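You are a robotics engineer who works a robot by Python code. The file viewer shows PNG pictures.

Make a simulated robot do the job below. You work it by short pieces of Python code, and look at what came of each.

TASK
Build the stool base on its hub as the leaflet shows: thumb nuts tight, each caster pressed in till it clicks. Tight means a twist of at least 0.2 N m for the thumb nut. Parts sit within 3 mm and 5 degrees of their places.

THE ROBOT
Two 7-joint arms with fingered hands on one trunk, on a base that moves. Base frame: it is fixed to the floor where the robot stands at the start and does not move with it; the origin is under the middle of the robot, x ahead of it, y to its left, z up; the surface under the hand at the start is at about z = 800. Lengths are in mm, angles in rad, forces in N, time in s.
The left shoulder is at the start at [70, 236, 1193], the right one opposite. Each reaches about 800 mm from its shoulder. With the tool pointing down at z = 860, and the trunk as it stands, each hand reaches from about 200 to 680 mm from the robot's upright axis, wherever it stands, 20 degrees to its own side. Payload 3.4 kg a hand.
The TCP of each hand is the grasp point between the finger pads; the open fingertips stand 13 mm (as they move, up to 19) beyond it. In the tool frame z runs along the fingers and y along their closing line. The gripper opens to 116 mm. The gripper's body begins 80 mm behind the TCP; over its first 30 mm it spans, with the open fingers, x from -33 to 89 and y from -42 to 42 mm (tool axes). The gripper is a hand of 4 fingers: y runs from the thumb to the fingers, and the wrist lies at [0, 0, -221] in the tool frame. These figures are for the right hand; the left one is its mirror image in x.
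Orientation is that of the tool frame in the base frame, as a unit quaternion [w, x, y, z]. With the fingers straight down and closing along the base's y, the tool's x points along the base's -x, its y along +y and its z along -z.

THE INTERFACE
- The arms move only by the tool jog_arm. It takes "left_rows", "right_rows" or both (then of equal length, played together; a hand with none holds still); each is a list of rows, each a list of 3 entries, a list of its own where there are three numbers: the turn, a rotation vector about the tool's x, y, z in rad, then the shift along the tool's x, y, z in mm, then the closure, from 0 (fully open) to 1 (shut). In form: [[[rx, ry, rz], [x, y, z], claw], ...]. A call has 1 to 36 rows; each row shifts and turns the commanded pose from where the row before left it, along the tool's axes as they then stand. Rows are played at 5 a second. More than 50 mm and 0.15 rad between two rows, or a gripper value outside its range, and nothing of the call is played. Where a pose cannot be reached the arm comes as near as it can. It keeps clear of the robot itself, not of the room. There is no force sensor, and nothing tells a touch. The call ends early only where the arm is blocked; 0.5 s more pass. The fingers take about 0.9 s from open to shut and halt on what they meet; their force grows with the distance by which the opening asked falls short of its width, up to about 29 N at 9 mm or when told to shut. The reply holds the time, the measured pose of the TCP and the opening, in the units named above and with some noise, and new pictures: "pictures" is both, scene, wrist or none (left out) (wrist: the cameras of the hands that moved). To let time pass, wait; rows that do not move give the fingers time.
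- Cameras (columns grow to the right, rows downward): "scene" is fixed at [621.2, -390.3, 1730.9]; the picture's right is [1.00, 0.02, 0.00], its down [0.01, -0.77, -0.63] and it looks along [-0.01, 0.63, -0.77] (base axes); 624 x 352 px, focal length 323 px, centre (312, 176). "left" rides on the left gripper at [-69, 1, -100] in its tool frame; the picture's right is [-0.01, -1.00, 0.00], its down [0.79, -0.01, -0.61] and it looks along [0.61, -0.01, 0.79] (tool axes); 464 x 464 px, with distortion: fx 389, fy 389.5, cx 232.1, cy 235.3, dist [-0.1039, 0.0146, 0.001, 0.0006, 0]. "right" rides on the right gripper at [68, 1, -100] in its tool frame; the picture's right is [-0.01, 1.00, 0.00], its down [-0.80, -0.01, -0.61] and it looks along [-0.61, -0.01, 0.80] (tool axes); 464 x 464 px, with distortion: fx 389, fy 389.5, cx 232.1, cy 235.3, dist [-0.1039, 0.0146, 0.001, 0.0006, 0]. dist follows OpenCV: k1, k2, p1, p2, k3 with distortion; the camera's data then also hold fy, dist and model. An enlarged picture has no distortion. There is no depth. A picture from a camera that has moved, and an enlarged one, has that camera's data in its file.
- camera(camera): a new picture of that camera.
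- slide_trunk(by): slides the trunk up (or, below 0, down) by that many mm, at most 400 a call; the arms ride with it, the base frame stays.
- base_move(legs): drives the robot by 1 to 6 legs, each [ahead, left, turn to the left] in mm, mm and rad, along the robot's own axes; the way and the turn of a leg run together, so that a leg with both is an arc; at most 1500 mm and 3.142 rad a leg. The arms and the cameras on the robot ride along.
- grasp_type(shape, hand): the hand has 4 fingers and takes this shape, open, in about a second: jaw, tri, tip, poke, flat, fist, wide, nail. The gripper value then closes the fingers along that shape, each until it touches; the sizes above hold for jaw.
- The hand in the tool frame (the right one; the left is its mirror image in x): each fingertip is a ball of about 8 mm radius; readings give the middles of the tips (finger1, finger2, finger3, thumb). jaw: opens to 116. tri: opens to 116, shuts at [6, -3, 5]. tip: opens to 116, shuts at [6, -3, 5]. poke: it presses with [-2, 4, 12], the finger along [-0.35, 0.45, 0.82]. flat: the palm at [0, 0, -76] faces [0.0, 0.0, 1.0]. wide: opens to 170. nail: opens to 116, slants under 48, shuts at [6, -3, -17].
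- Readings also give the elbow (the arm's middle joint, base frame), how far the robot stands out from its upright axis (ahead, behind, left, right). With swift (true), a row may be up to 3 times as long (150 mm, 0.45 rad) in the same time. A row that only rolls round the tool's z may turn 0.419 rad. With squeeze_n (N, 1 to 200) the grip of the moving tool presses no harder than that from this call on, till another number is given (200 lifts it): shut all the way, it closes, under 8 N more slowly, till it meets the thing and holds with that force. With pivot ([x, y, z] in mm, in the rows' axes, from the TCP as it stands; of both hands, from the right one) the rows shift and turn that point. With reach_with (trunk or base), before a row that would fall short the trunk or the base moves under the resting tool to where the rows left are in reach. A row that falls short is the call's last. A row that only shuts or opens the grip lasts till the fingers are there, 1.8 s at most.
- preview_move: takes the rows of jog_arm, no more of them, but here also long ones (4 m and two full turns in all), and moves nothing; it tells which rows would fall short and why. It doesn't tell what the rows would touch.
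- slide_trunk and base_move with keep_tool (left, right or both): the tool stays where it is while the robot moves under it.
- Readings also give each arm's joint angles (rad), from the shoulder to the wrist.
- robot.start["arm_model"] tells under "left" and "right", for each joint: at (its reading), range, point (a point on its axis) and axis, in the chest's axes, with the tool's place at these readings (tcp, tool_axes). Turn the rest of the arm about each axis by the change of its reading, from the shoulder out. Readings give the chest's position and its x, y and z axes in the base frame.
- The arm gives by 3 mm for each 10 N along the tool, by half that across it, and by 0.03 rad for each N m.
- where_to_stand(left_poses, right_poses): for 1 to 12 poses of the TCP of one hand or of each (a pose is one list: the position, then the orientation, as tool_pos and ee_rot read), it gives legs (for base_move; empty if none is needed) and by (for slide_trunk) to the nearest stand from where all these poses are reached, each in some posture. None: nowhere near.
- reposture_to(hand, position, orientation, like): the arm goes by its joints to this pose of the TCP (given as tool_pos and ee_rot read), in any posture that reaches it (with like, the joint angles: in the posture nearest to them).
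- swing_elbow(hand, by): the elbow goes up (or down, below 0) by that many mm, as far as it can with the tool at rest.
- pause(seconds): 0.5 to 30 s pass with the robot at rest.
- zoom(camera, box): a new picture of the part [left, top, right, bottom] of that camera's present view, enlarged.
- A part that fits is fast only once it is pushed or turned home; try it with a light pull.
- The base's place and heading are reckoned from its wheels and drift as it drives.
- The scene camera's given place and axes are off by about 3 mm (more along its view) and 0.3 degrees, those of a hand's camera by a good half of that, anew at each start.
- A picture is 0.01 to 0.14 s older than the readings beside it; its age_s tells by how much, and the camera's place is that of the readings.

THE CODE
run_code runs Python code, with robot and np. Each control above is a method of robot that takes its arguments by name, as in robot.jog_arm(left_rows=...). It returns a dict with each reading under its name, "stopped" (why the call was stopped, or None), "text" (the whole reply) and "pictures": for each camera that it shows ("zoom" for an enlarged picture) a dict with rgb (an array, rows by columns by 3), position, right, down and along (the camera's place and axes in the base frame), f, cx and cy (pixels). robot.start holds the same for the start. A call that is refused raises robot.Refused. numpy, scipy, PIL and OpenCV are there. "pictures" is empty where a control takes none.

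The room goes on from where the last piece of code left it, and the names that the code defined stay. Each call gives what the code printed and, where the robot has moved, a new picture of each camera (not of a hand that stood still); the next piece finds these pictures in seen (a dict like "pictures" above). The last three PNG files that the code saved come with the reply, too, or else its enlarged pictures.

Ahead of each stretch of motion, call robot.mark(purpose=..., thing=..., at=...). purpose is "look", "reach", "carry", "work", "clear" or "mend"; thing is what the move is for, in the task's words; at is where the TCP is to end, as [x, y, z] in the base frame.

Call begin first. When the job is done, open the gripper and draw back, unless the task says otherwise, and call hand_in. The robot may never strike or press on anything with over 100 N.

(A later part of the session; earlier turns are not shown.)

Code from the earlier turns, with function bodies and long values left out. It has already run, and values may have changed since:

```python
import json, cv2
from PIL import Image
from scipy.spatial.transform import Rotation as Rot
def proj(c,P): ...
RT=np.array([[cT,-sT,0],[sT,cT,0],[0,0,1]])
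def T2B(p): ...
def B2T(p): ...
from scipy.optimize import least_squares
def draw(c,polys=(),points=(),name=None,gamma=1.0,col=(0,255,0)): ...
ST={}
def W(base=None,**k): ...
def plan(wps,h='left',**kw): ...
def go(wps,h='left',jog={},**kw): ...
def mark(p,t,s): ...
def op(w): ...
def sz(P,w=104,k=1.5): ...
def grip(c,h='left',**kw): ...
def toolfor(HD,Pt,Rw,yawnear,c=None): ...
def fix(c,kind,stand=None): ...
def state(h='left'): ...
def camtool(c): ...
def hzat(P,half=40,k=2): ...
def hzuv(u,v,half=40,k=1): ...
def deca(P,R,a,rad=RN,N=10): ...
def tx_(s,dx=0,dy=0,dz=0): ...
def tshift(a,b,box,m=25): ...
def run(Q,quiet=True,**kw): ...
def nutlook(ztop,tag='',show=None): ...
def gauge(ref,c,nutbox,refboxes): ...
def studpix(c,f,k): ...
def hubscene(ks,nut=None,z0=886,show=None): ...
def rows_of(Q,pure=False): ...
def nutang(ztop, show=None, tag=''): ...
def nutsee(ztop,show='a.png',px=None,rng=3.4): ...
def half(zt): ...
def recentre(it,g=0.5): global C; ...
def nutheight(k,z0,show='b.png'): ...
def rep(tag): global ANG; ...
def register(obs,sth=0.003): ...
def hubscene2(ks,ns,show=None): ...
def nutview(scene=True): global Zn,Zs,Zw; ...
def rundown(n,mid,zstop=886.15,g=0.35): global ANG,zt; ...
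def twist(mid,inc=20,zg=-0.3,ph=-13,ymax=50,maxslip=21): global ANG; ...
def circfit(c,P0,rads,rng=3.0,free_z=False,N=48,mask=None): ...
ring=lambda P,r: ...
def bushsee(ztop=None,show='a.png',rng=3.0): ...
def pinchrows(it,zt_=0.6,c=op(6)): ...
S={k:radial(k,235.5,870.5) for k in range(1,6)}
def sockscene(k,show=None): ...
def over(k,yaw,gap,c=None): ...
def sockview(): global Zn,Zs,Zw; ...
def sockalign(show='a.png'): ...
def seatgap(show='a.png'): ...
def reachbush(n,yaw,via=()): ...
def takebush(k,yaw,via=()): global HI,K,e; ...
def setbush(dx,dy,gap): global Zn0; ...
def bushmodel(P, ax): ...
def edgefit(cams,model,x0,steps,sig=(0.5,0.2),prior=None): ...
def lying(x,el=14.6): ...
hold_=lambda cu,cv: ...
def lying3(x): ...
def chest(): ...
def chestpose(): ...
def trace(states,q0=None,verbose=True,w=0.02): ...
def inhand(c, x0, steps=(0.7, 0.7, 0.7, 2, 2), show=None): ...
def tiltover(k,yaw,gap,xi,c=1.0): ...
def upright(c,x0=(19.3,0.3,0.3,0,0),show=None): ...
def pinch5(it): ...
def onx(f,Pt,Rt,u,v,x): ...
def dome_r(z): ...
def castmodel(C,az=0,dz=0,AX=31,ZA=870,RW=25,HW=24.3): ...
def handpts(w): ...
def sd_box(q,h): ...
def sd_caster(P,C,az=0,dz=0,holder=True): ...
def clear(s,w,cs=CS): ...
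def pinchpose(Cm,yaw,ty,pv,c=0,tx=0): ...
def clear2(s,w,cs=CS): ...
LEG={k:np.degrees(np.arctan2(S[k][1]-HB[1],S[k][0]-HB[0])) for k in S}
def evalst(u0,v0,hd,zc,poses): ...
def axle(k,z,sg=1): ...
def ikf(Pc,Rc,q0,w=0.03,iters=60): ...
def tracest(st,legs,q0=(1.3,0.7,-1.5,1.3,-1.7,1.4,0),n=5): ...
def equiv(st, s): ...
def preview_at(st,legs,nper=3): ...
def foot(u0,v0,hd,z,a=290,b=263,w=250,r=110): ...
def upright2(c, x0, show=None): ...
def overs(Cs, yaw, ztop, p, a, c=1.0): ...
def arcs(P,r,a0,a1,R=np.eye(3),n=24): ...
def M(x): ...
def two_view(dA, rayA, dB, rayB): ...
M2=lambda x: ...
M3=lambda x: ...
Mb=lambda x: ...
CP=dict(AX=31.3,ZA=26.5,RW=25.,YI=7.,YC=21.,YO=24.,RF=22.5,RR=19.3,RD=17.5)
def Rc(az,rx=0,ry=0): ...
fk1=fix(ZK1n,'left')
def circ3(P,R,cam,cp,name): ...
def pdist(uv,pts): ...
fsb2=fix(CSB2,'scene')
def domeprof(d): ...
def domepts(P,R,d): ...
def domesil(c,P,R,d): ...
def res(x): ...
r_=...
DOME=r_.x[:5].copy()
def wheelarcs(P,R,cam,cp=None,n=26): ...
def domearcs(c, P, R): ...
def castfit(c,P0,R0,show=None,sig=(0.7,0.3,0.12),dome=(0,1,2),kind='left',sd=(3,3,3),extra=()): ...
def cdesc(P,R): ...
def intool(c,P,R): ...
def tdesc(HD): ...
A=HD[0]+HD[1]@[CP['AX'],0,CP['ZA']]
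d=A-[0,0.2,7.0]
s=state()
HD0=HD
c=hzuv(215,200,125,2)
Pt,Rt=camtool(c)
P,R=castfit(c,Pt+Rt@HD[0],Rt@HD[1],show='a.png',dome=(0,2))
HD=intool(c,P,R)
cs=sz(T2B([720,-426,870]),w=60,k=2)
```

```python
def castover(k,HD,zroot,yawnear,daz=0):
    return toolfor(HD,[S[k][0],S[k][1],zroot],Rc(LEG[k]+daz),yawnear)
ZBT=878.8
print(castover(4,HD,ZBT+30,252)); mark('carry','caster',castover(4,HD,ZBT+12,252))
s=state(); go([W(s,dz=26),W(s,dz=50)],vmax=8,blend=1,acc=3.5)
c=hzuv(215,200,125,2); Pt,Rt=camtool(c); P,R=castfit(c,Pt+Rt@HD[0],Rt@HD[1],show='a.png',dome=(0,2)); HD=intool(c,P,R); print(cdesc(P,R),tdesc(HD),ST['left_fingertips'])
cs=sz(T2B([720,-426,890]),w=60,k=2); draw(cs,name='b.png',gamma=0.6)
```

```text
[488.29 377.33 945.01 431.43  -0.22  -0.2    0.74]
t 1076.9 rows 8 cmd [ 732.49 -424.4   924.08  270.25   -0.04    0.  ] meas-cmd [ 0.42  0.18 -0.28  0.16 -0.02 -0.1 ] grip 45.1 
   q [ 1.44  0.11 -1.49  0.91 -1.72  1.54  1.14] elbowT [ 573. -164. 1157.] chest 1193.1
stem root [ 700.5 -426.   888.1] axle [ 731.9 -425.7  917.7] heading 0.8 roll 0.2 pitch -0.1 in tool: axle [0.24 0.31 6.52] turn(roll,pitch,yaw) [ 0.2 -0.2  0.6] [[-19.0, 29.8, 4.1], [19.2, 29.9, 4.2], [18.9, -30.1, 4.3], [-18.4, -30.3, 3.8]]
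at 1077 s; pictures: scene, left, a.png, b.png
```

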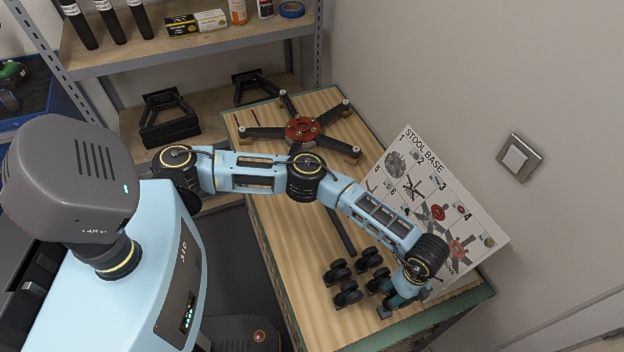

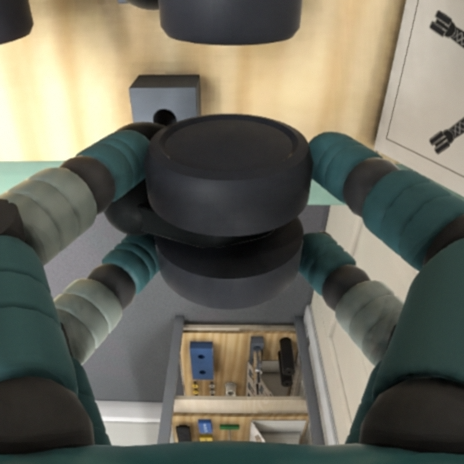

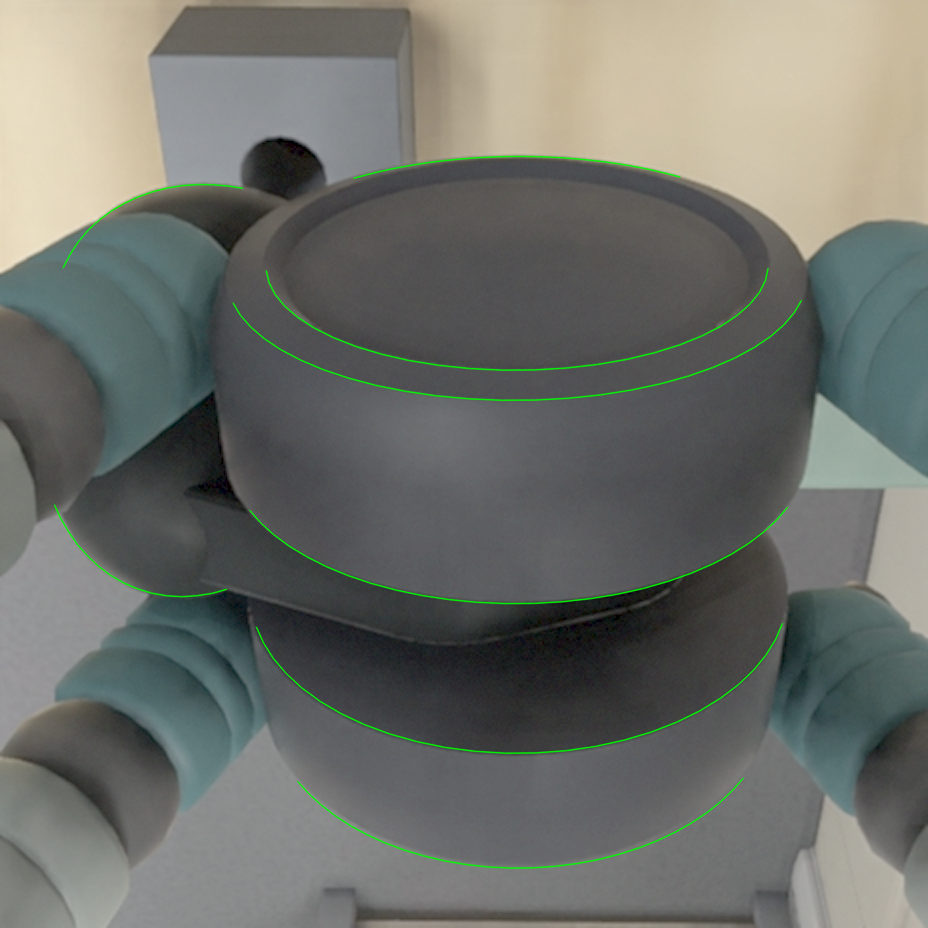

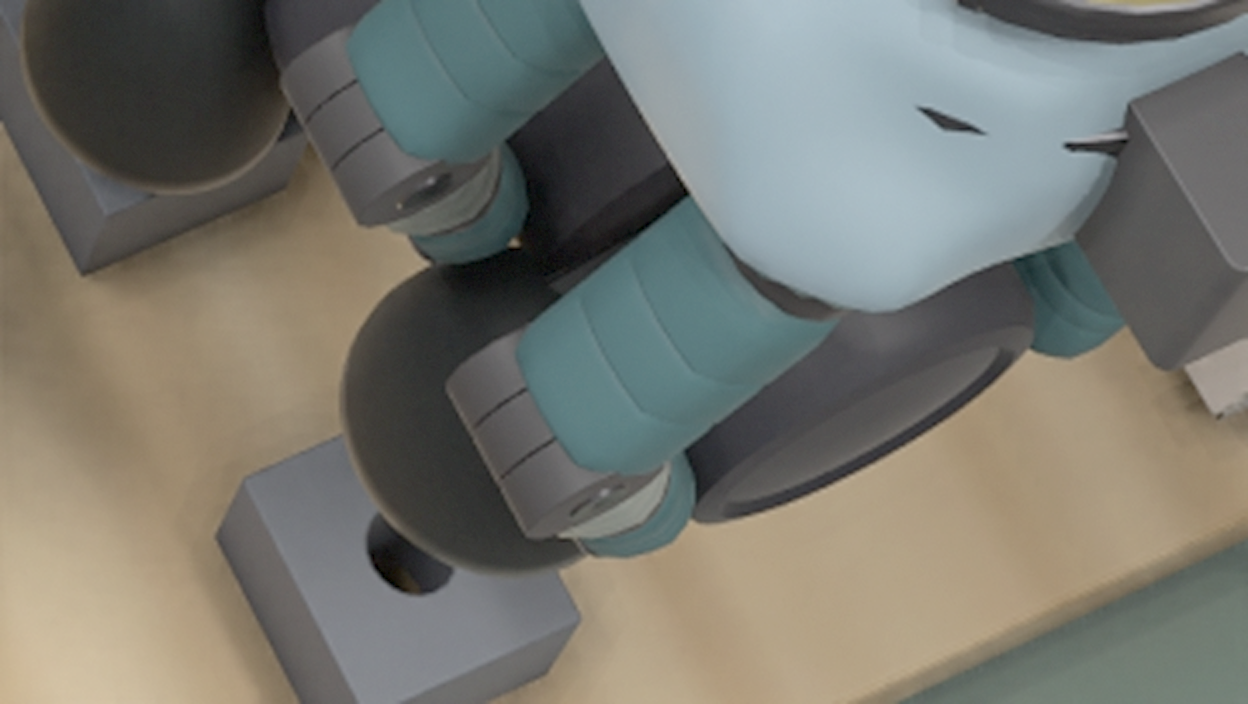

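```python
K=4; s1=castover(4,HD,ZBT+32,432); s=state()
wps=[W(s,z=972,dv=8),W(s1,u=690,v=-130,z=972,yaw=325),W(s1,u=590,v=220,z=968,yaw=400),W(s1,dz=14,du=10,dv=-15,dyaw=-3),s1]
rows,Q=plan(wps,vmax=40,blend=25,acc=8); Q=np.array(Q); print(len(rows)); print(Q[:6,:4].round()); trace(list(Q[4::5])+[Q[-1]],w=0.0)
go(wps,vmax=40,blend=25,acc=8)
Zn=hzuv(200,170,150,2); Pt,Rt=camtool(Zn); P,R=castfit(Zn,Pt+Rt@HD[0],Rt@HD[1],show='a.png',dome=(0,2),extra=[ring(T2B(S[K]),19.1),ring(T2B(np.r_[S[K][:2],ZBT]),12.5)]); HD=intool(Zn,P,R); print(cdesc(P,R),tdesc(HD),ST['left_fingertips'])
Zs=sz(T2B(S[K]+[-8,0,32]),k=2,w=45); draw(fix(Zs,'scene'),name='b.png',gamma=0.6)
```

```text
27
[[ 732. -424.  924.  270.]
 [ 732. -423.  932.  270.]
 [ 732. -421.  947.  270.]
 [ 731. -410.  967.  272.]
 [ 727. -381.  972.  277.]
 [ 722. -343.  972.  284.]]
[ 727. -381.  972.  277.   -0.    0.] q [ 1.49  0.31 -1.44  1.17 -1.68  1.64  1.31] err 0.0 elbow [ 588. -110. 1177.] wrist [ 728. -381. 1193.]
[ 699. -190.  972.  313.   -0.    0.] q [ 1.42  1.01 -1.38  1.82 -1.63  1.64  1.9 ] err 0.0 elbow [ 546.   74. 1173.] wrist [ 699. -189. 1193.]
[654.  -3. 971. 352.  -0.   0.] q [ 1.35  1.66 -1.36  2.07 -1.56  1.54  2.18] err 0.0 elbow [ 412.  183. 1199.] wrist [ 653.   -2. 1192.]
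[601. 182. 968. 392.  -0.   0.] q [ 1.32  2.1  -1.45  1.9  -1.48  1.44  2.27] err 0.0 elbow [ 298.  198. 1226.] wrist [ 600.  182. 1190.]
[511. 342. 962. 424.  -0.   0.] q [ 1.33  2.27 -1.57  1.51 -1.4   1.39  2.26] err 0.0 elbow [ 250.  190. 1231.] wrist [ 510.  342. 1183.]
[488. 378. 947. 432.  -0.   0.] q [ 1.35  2.26 -1.65  1.37 -1.38  1.36  2.25] err 0.0 elbow [ 252.  192. 1225.] wrist [ 487.  377. 1168.]
t 1082.8 rows 27 cmd [488.35 378.15 946.77 431.58  -0.17   0.14] meas-cmd [-0.37  2.08  0.03 -0.06  0.17 -0.14] grip 44.8 
   q [ 1.38  2.28 -1.65  1.39 -1.41  1.38  2.25] elbowT [ 250.  194. 1222.] chest 1194.1
stem root [520.9 370.1 911.7] axle [489.4 380.4 939.3] heading 162.0 roll 0.2 pitch 3.5 in tool: axle [1.01 0.41 8.02] turn(roll,pitch,yaw) [0.4 3.4 0.5] [[-19.0, 29.8, 4.1], [19.2, 29.9, 4.2], [18.9, -30.1, 4.3], [-18.4, -30.3, 3.8]]
at 1083 s; pictures: scene, left, a.png, b.png
```

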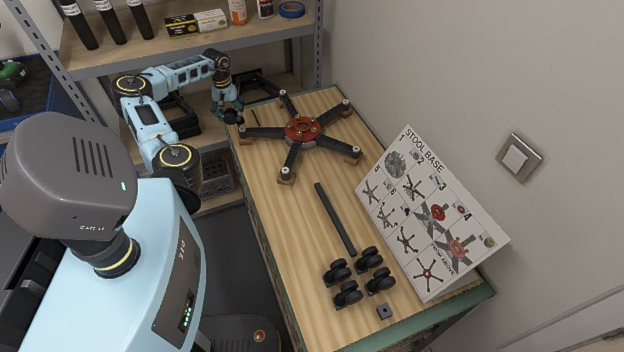

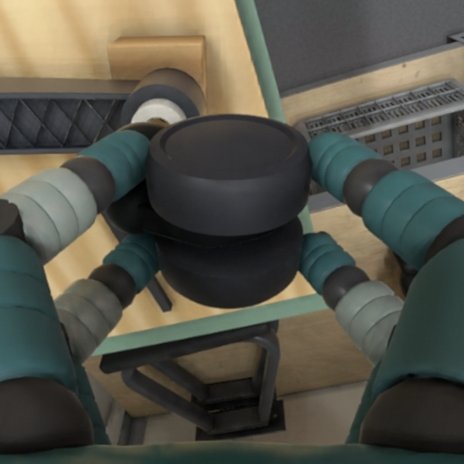

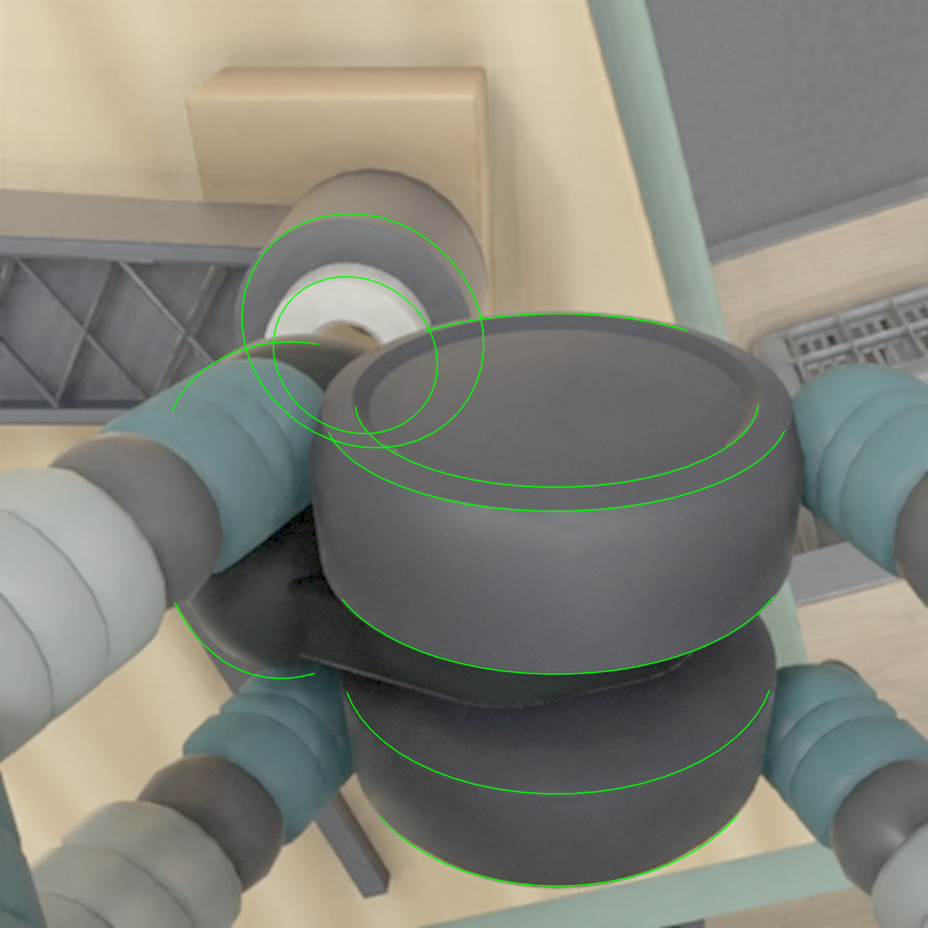

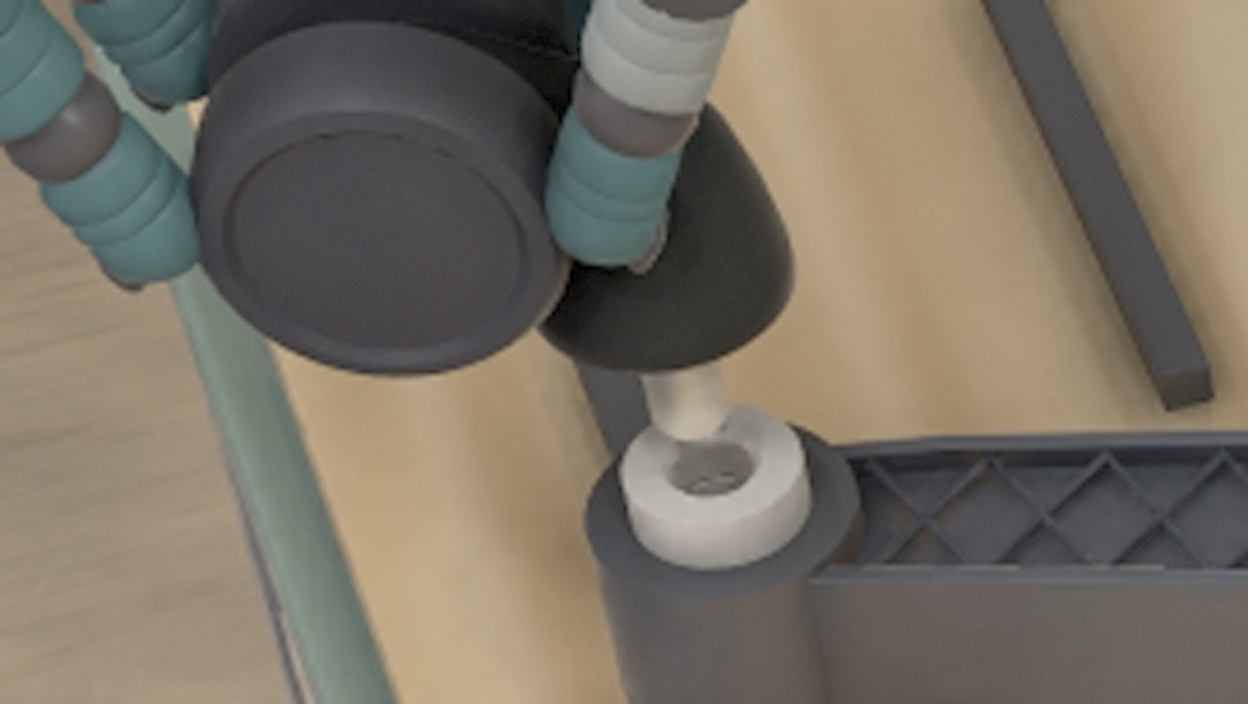

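```python
HDg=intool(c,*castfit(c,*(lambda Pt,Rt:(Pt+Rt@HD0[0],Rt@HD0[1]))(*camtool(c)),dome=(0,2))); print(tdesc(HDg)); ZG1=c
c2=hzuv(215,200,125,2)
def edges(c): 
    g=cv2.GaussianBlur(np.log(c['rgb'].astype(np.float32).mean(2)+8),(0,0),2); m=np.hypot(cv2.Sobel(g,cv2.CV_32F,1,0),cv2.Sobel(g,cv2.CV_32F,0,1)); return np.clip(np.sqrt(m/0.35),0,1)
def edgecmp(a,b,name): 
    A,B=edges(a),edges(b); Image.fromarray((255*np.dstack([A,B,B])).astype(np.uint8)).save(name)
edgecmp(ZG1,c2,'a.png')
HD=HDg
f=fix(Zn,'left'); Pt,Rt=camtool(Zn); P,R=Pt+Rt@HD[0],Rt@HD[1]; print(cdesc(P,R))
az=(state()[3]+180)%360
def Mbush(x,az=az,w=55): Pb=T2B(x[:3]); return [arcs(Pb,12.5,az-w-10,az+w+10),arcs(Pb-[0,0,8.1],12.5,az-45,az+45),arcs(Pb-[0,0,8.2],19.1,az-75,az+75),arcs(Pb-[0,0,1.1],5.7,az-40,az+40,n=10)]
Zb=hzat(T2B(np.r_[S[K][:2],ZBT]),50,2); fb=fix(Zb,'left')
xb=edgefit([fb],Mbush,np.r_[S[K][:2]+[0.5,0.5],ZBT],[1,1,1.5],sig=(0.8,0.3,0.12)); print(xb); draw(fb,polys=Mbush(xb),name='c.png',gamma=0.6)
Pt,Rt=camtool(Zb); P,R=Pt+Rt@HD[0],Rt@HD[1]; SL=22.; E=P-SL*R[:,2]; print('bushing top from stem end',xb-B2T(E))
fs=fix(Zs,'scene'); Pbs=circfit(fs,T2B(np.r_[S[K][:2],ZBT]),[(12.5,-1,1.),(5.7,1,0.6)],rng=2.25); off=Pbs-T2B(xb)
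draw(fs,polys=[ring(Pbs,12.5),ring(Pbs-[0,0,8.2],19.1),domesil(fs,P+off,R,DOME)[0],deca(E+off,R,0,4.5,30),deca(E+off+1.5*R[:,2],R,0,5.5,30)]+wheelarcs(P+off,R,fs['position']),name='b.png',gamma=0.6)
```

```text
in tool: axle [0.27 0.34 6.58] turn(roll,pitch,yaw) [ 0.2 -0.3  0.5]
stem root [518.8 370.1 911.1] axle [489.1 379.7 940.7] heading 162.0 roll 0.0 pitch -0.2
[519.87 368.36 879.29]
bushing top from stem end [ 1.13 -1.72 -9.8 ]
at 1083 s; pictures: a.png, c.png, b.png
```

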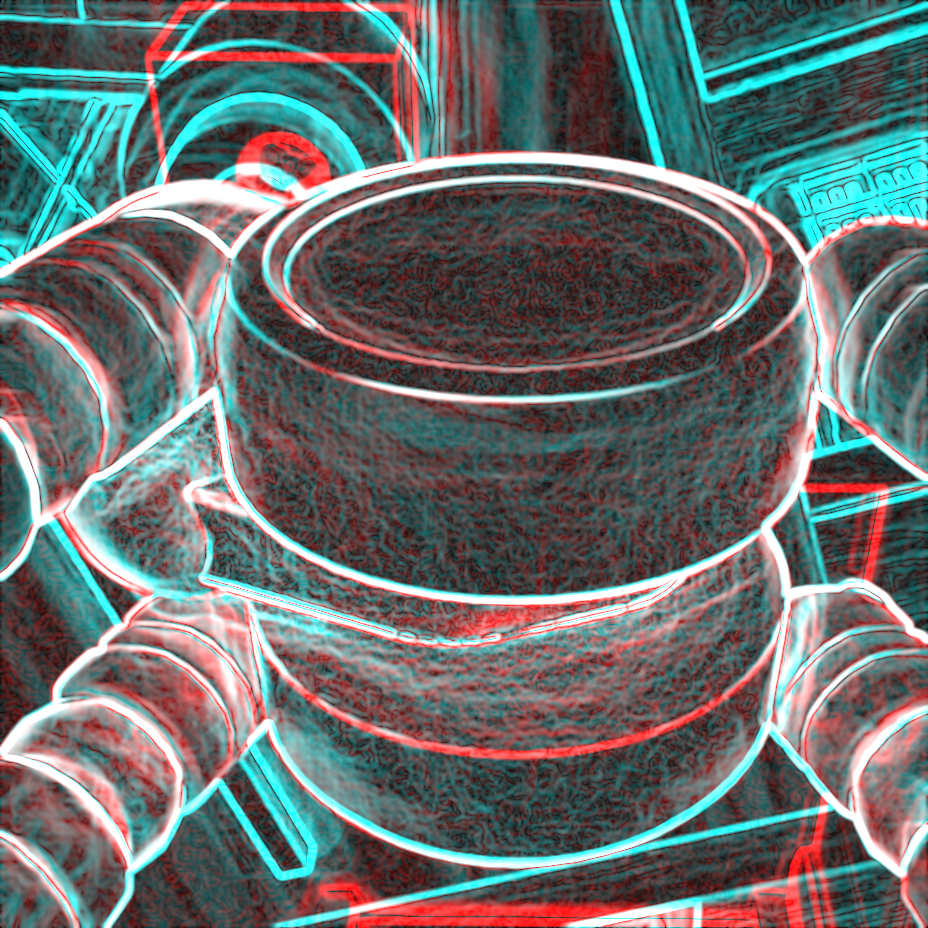

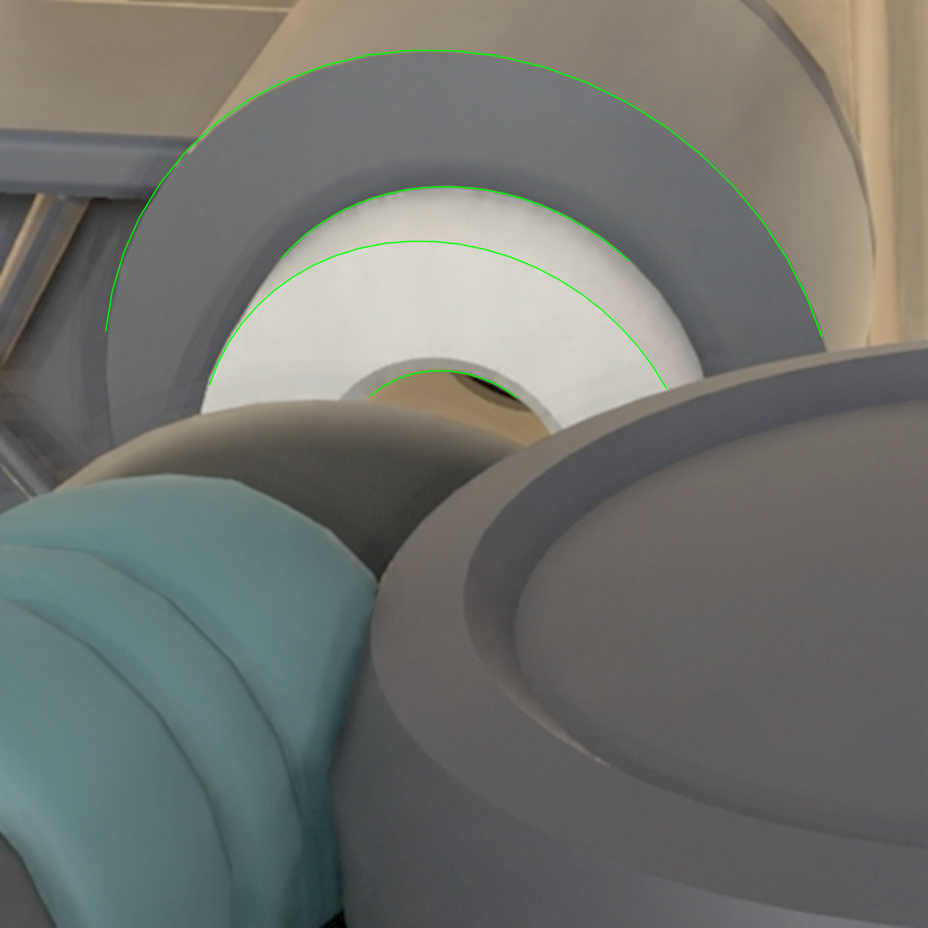

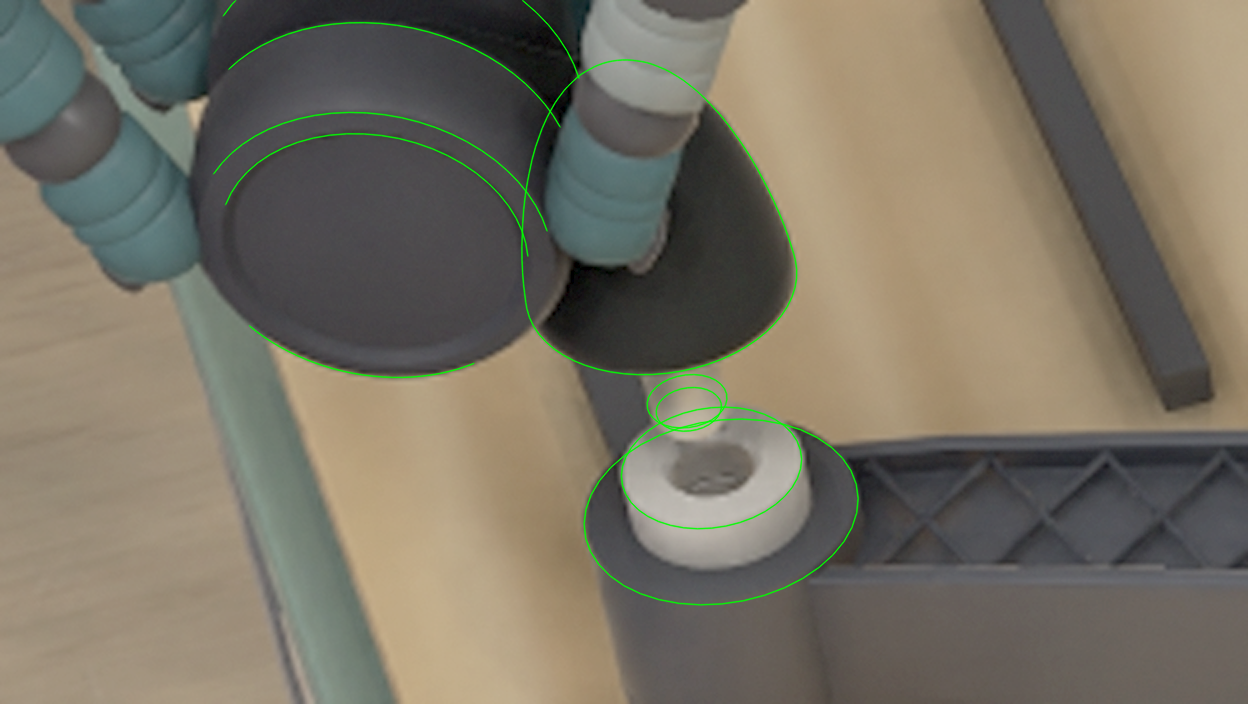

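```python
SL=24.
def stemoff(show='c.png',scene='b.png',x0=None,w=55):
    global Zb,Zs,xb
    az=(state()[3]+180)%360
    Zb=hzuv(165,115,50,2); fb=fix(Zb,'left'); Pt,Rt=camtool(Zb); P,R=Pt+Rt@HD[0],Rt@HD[1]; E=P-SL*R[:,2]
    def Mb(x): Pb=T2B(x[:3]); return [arcs(Pb,12.5,az-w,az+w),arcs(Pb-[0,0,8.1],12.5,az-45,az+45),arcs(Pb-[0,0,8.2],19.1,az-70,az+70)]
    x0=np.r_[B2T(E)[:2],ZBT] if x0 is None else x0
    xb=edgefit([fb],Mb,x0,[1,1,1.5],sig=(0.8,0.3,0.12)); draw(fb,polys=Mb(xb),name=show,gamma=0.6)
    d=xb-B2T(E); print('bushing top',xb.round(2),'from stem end',d.round(2),'lean',np.degrees(B2T(R[:,2])[:2]).round(1))
    if scene:
        Zs=sz(T2B(S[K]+[0,0,28]),k=2,w=45); fs=fix(Zs,'scene'); Pbs=circfit(fs,T2B(S[K]),[(19.1,0,1.)],rng=2.25)+[0,0,8.2]; off=Pbs-T2B(xb)
        draw(fs,polys=[ring(Pbs,12.5),ring(Pbs-[0,0,8.2],19.1),domesil(fs,P+off,R,DOME)[0],deca(E+off+1.5*R[:,2],R,0,5.5,30)]+wheelarcs(P+off,R,fs['position']),name=scene,gamma=0.6)
    return d
s=state(); go([W(s,du=1.1,dv=-1.7,dz=-5)],vmax=4.5,blend=1,acc=4.5)
d=stemoff()
```

```text
t 1084.3 rows 2 cmd [489.29 376.27 941.98 431.59  -0.19   0.16] meas-cmd [-0.47 -0.5   0.62 -0.15 -0.14 -0.01] grip 44.8 
   q [ 1.38  2.28 -1.66  1.41 -1.41  1.36  2.27] elbowT [ 246.  192. 1220.] chest 1194.1
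bushing top [518.81 367.71 878.89] from stem end [-0.38  1.88 -2.58] lean [-0.1  0.1]
at 1084 s; pictures: scene, left, c.png, b.png
```

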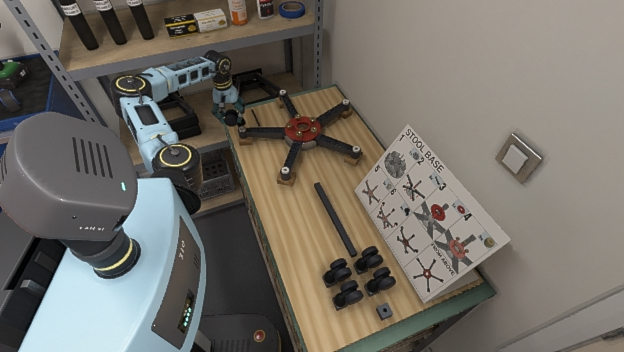

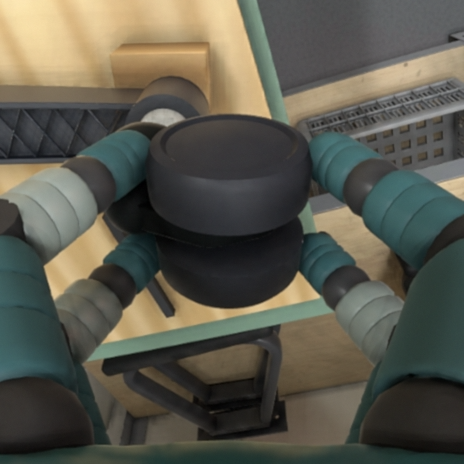

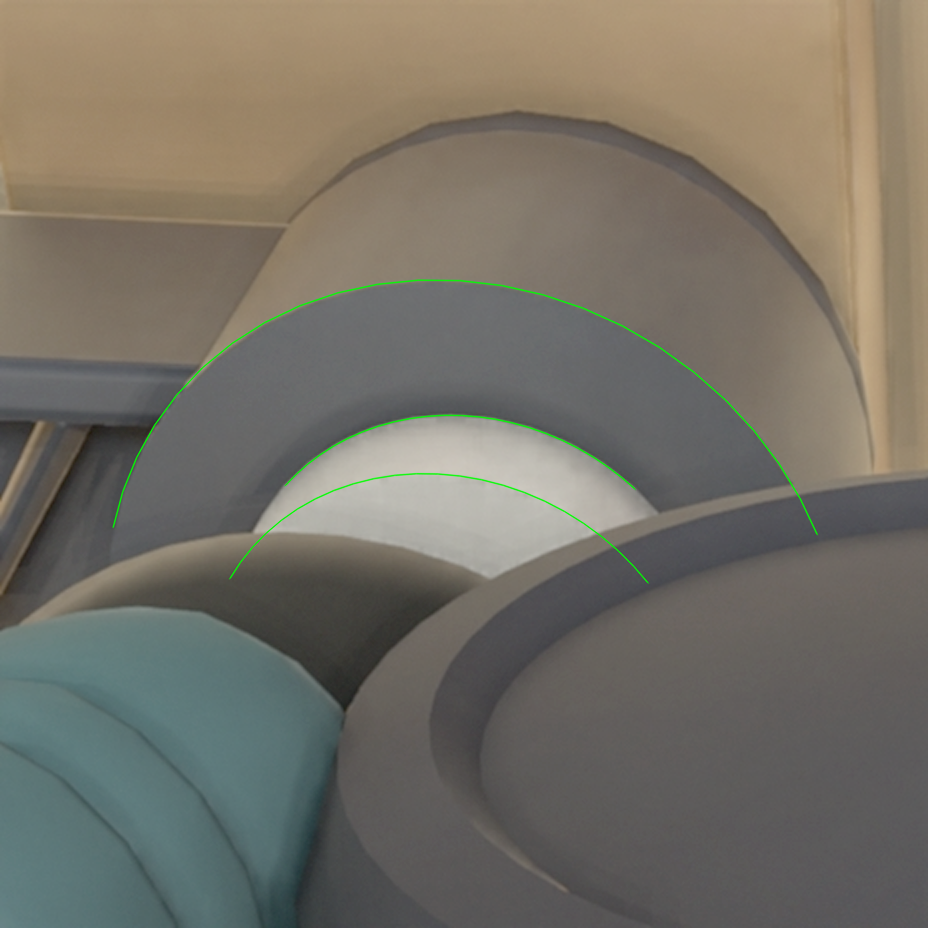

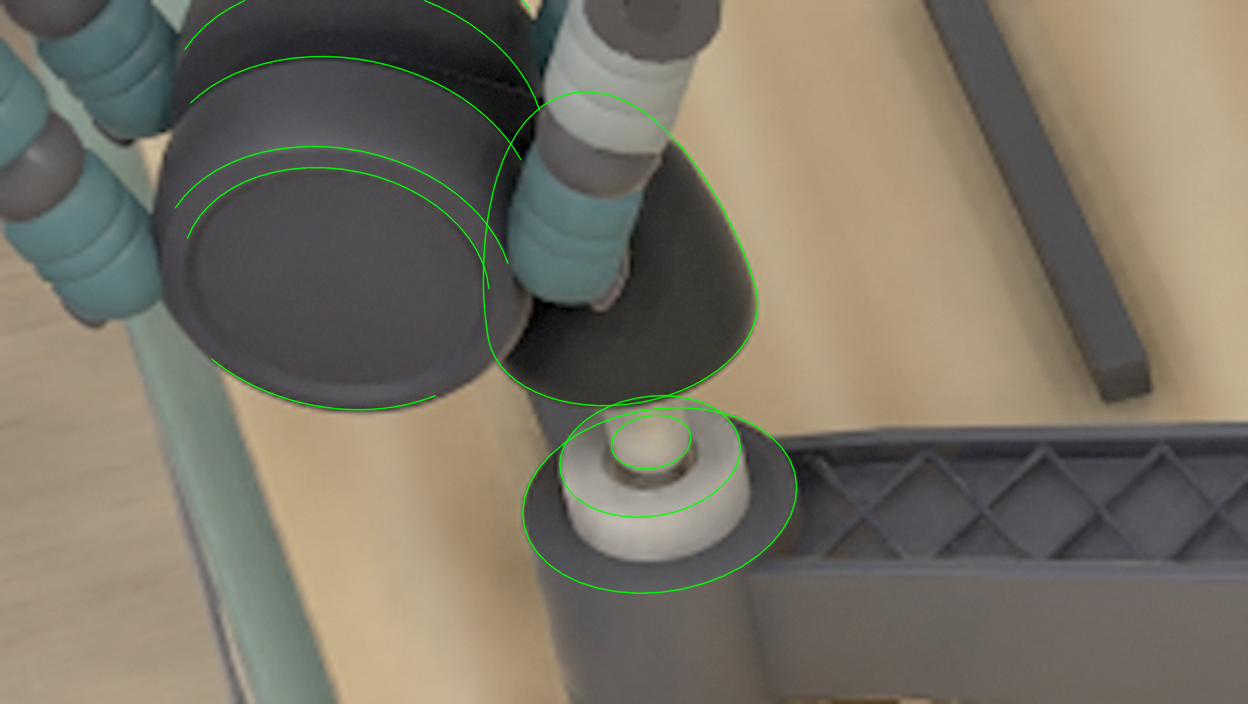

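```python
def slipcheck(ref=None,name='a.png'):
    global ZGn
    ref=ref or ZG1; ZGn=hzuv(215,200,125,2); edgecmp(ref,ZGn,name)
    g=lambda c:dict(rgb=np.dstack([255*edges(c)]*3))
    a,b=g(ref),g(ZGn)
    print('slip px: wheel',np.round(tshift(a,b,(300,160,740,420),m=70),1),'web',np.round(tshift(a,b,(150,460,330,620),m=70),1),'tips',np.array(ST['left_fingertips'])[:,1:].round(1).tolist())
s=state(); mark('work','caster',W(s,dz=-27))
go([W(s,du=-0.3,dv=1.1,dz=-1.5),W(s,du=-0.3,dv=1.1,dz=-9)],vmax=3.5,blend=0.5,acc=3.5,jog=dict(free=False))
slipcheck(); d=stemoff(w=25)
```

```text
t 1085.3 rows 3 cmd [488.95 377.36 932.98 431.59  -0.19   0.16] meas-cmd [-0.21  0.28  0.62 -0.15 -0.14 -0.01] grip 44.8 
   q [ 1.43  2.28 -1.7   1.4  -1.44  1.35  2.26] elbowT [ 248.  195. 1213.] chest 1194.8
slip px: wheel [ 1.6 -0.1  0.9] web [ 3.5 -2.   0.8] tips [[29.8, 4.1], [29.9, 4.2], [-30.1, 4.3], [-30.3, 3.8]]
bushing top [519.92 368.72 874.05] from stem end [1.51 1.38 1.72] lean [0.  0.1]
at 1085 s; pictures: scene, left, a.png, c.png, b.png
```

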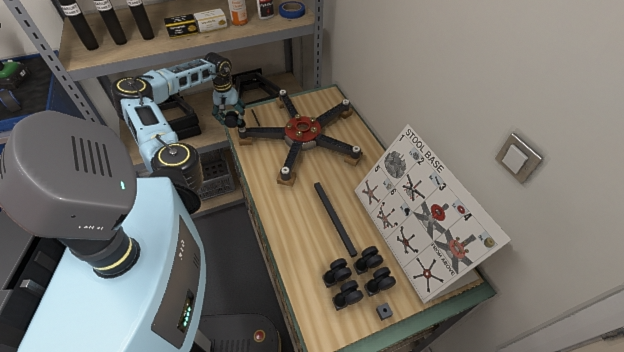

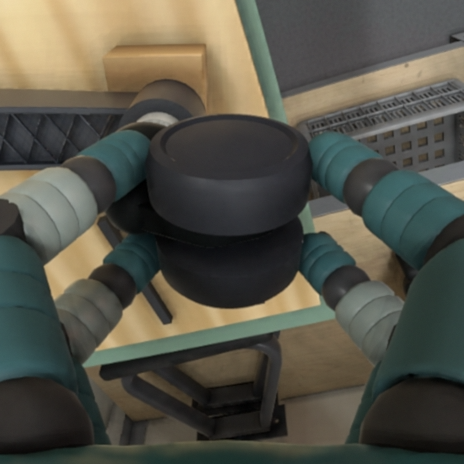

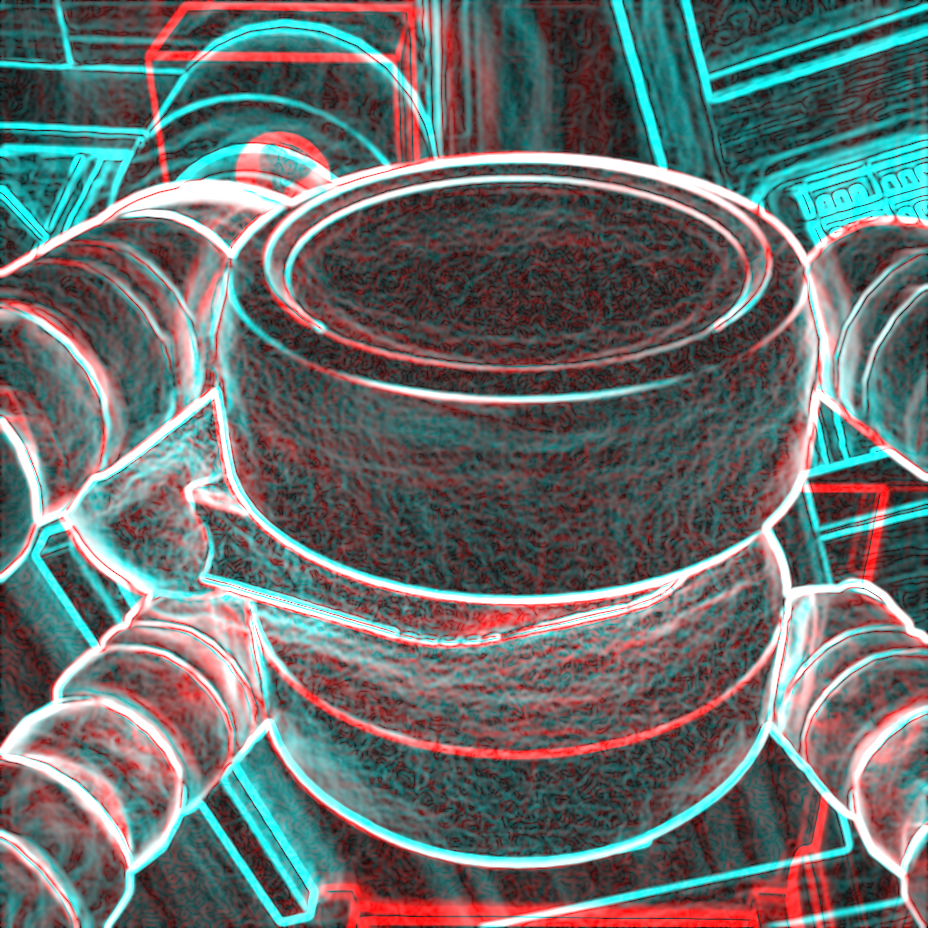

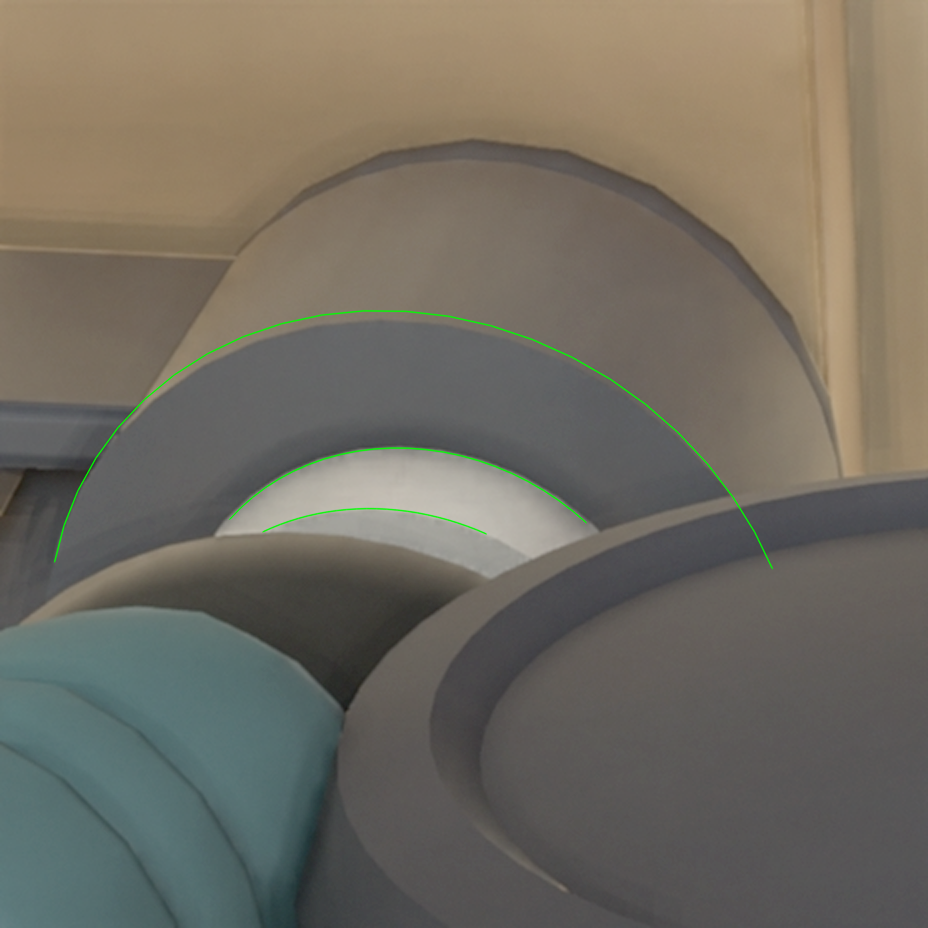

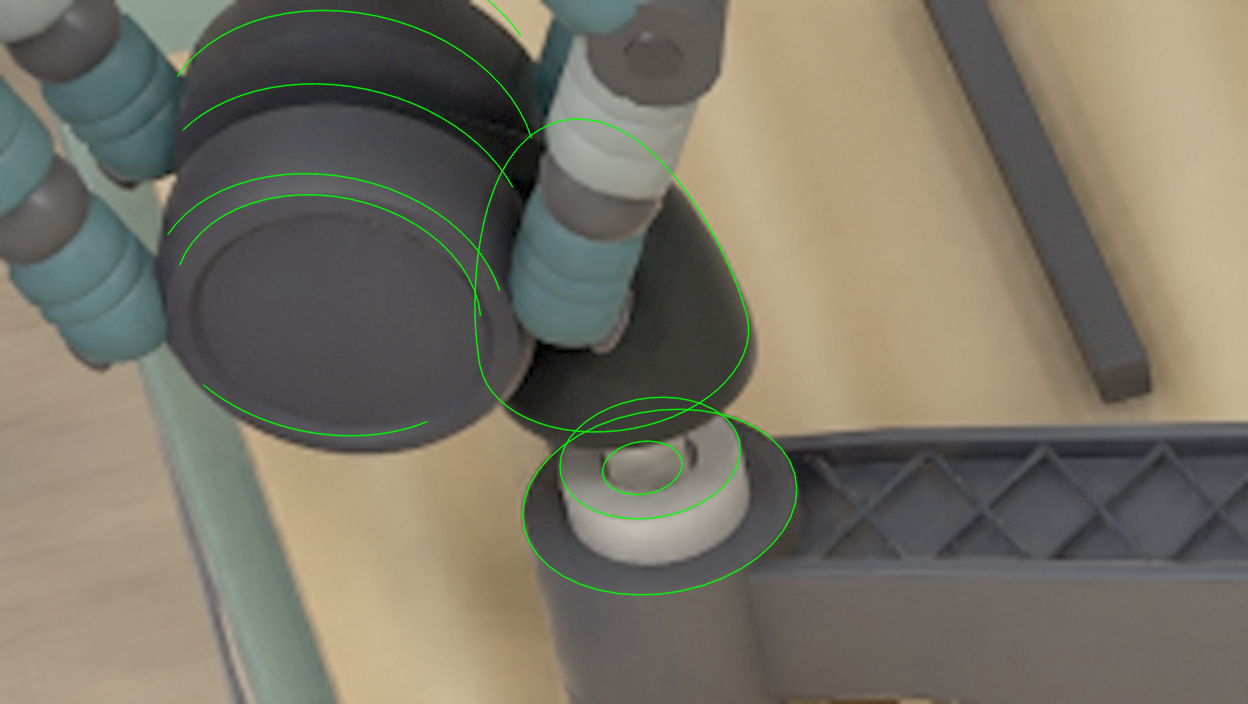

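```python
SKS={4:circfit(fix(Zs,'scene'),T2B(S[4]),[(19.1,0,1.)],rng=2.25)}
def gapscene(g0,show='b.png',k=None,az=None,sig=(0.9,0.4,0.2)):
    global Zs
    k=k or K; az=LEG[k] if az is None else az
    Zs=sz(T2B(S[k]+[0,0,28]),k=2,w=45); fs=fix(Zs,'scene'); Pb=SKS[k]+[0,0,8.2]; DA=domearcs(fs,Pb+[0,0,g0],Rc(az))
    def pose(x): return Pb+[0,0,x[0]],Rc(az+x[1],0,x[2])
    def M(x):
        P,R=pose(x); return wheelarcs(P,R,fs['position'])+[P+D@R.T for D in DA]
    x=edgefit([fs],M,[g0,0,0],[1.5,1,1],sig=sig,prior=lambda x:0.003*((x[1]/3)**2+(x[2]/1.5)**2))
    if show: draw(fs,polys=M(x)+[ring(SKS[k],19.1)],name=show,gamma=0.55)
    print('gap under the dome %.2f, heading off %.1f, pitch %.1f'%tuple(x)); return x[0]
gapscene(17.6)
s=state(); go([W(s,dz=-11)],vmax=4,blend=0.5,acc=4,jog=dict(free=False))
slipcheck(); gp=gapscene(7)
```

```text
gap under the dome 17.62, heading off -0.4, pitch 0.7
t 1086.2 rows 3 cmd [488.99 377.38 921.98 431.59  -0.19   0.16] meas-cmd [-0.44  1.1  -0.68 -0.15 -0.14 -0.01] grip 44.8 
   q [ 1.44  2.27 -1.73  1.39 -1.44  1.33  2.26] elbowT [ 251.  196. 1210.] chest 1194.8
slip px: wheel [ 2.  -0.1  0.8] web [ 3.5 -2.5  0.8] tips [[29.8, 4.1], [29.9, 4.2], [-30.1, 4.3], [-30.3, 3.8]]
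gap under the dome 7.06, heading off -0.0, pitch 0.6
at 1086 s; pictures: scene, left, a.png, b.png
```

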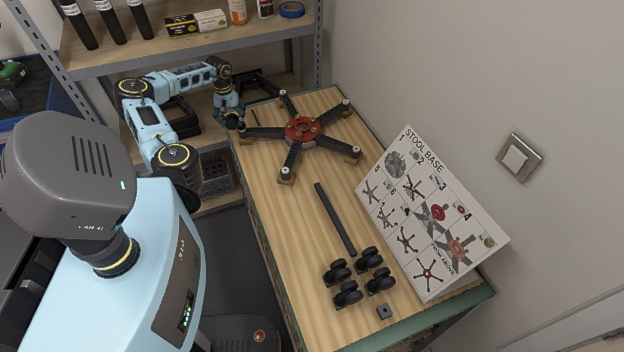

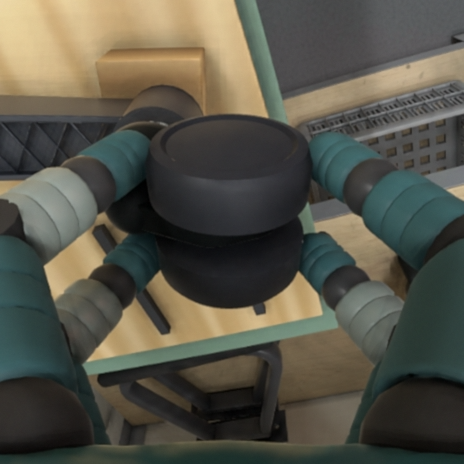

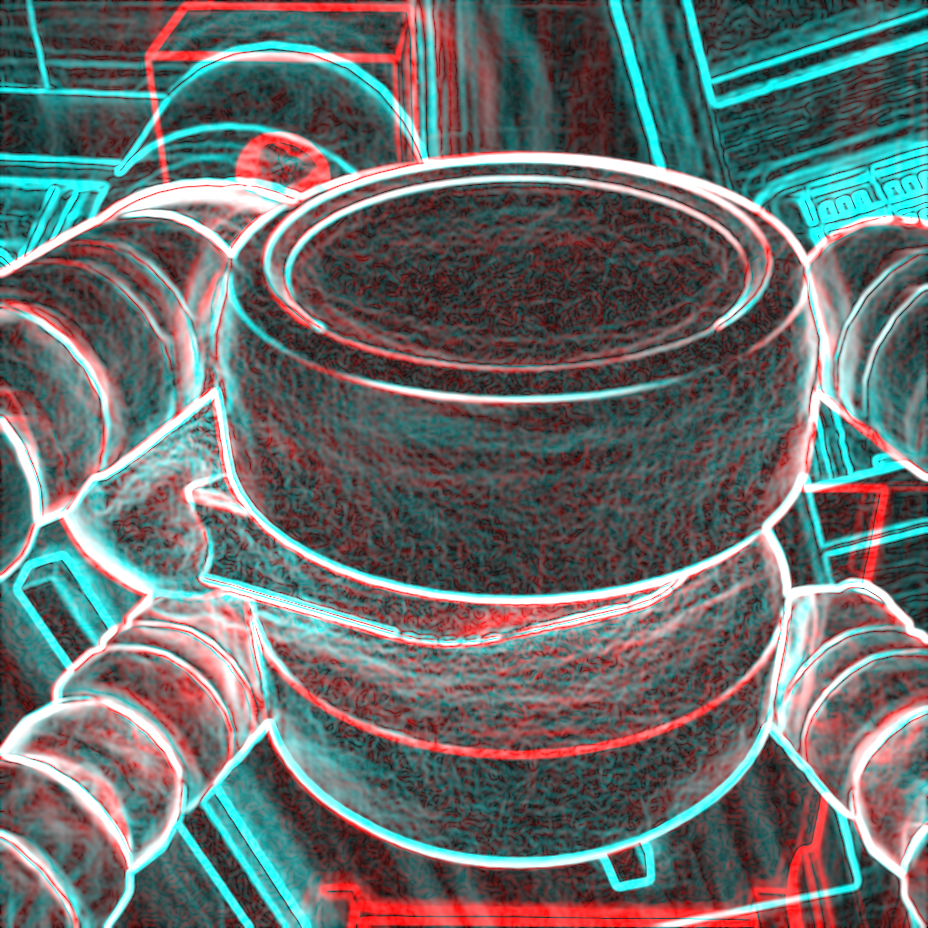

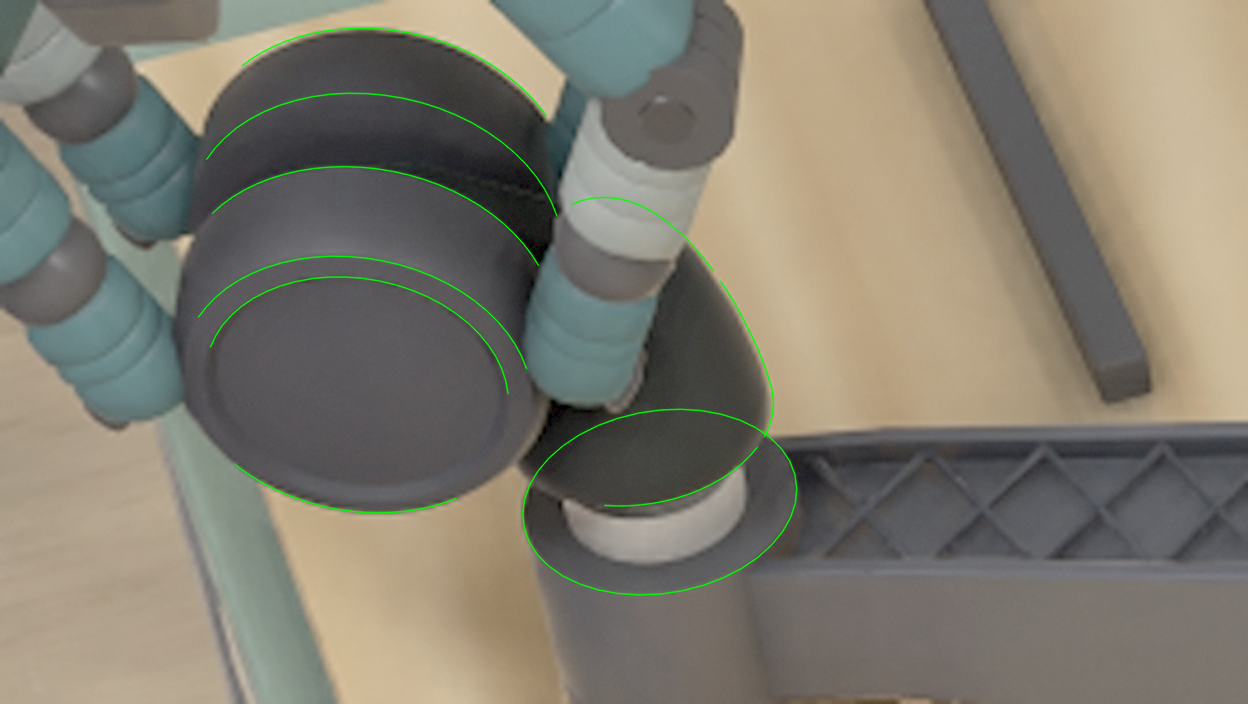

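```python
s=state(); ZH=s[2]-gp; print('home TCP z',ZH)
go([W(s,dz=-7.5)],vmax=2.5,blend=0.5,acc=2.5,jog=dict(free=False,squeeze_n=200))
slipcheck(); gp=gapscene(2)
```

```text
home TCP z 914.9207441958455
t 1087.1 rows 3 cmd [489.02 377.39 914.48 431.59  -0.19   0.16] meas-cmd [ 0.4  -0.46  3.42 -0.07 -0.23  0.07] grip 44.6 
   q [ 1.44  2.26 -1.74  1.39 -1.44  1.31  2.26] elbowT [ 250.  196. 1211.] chest 1195.5
slip px: wheel [5.  2.5 0.9] web [5.7 0.8 0.8] tips [[28.6, 4.3], [28.9, 4.4], [-30.1, 4.3], [-29.2, 4.0]]
gap under the dome 2.40, heading off -0.0, pitch 0.7
at 1087 s; pictures: scene, left, a.png, b.png
```

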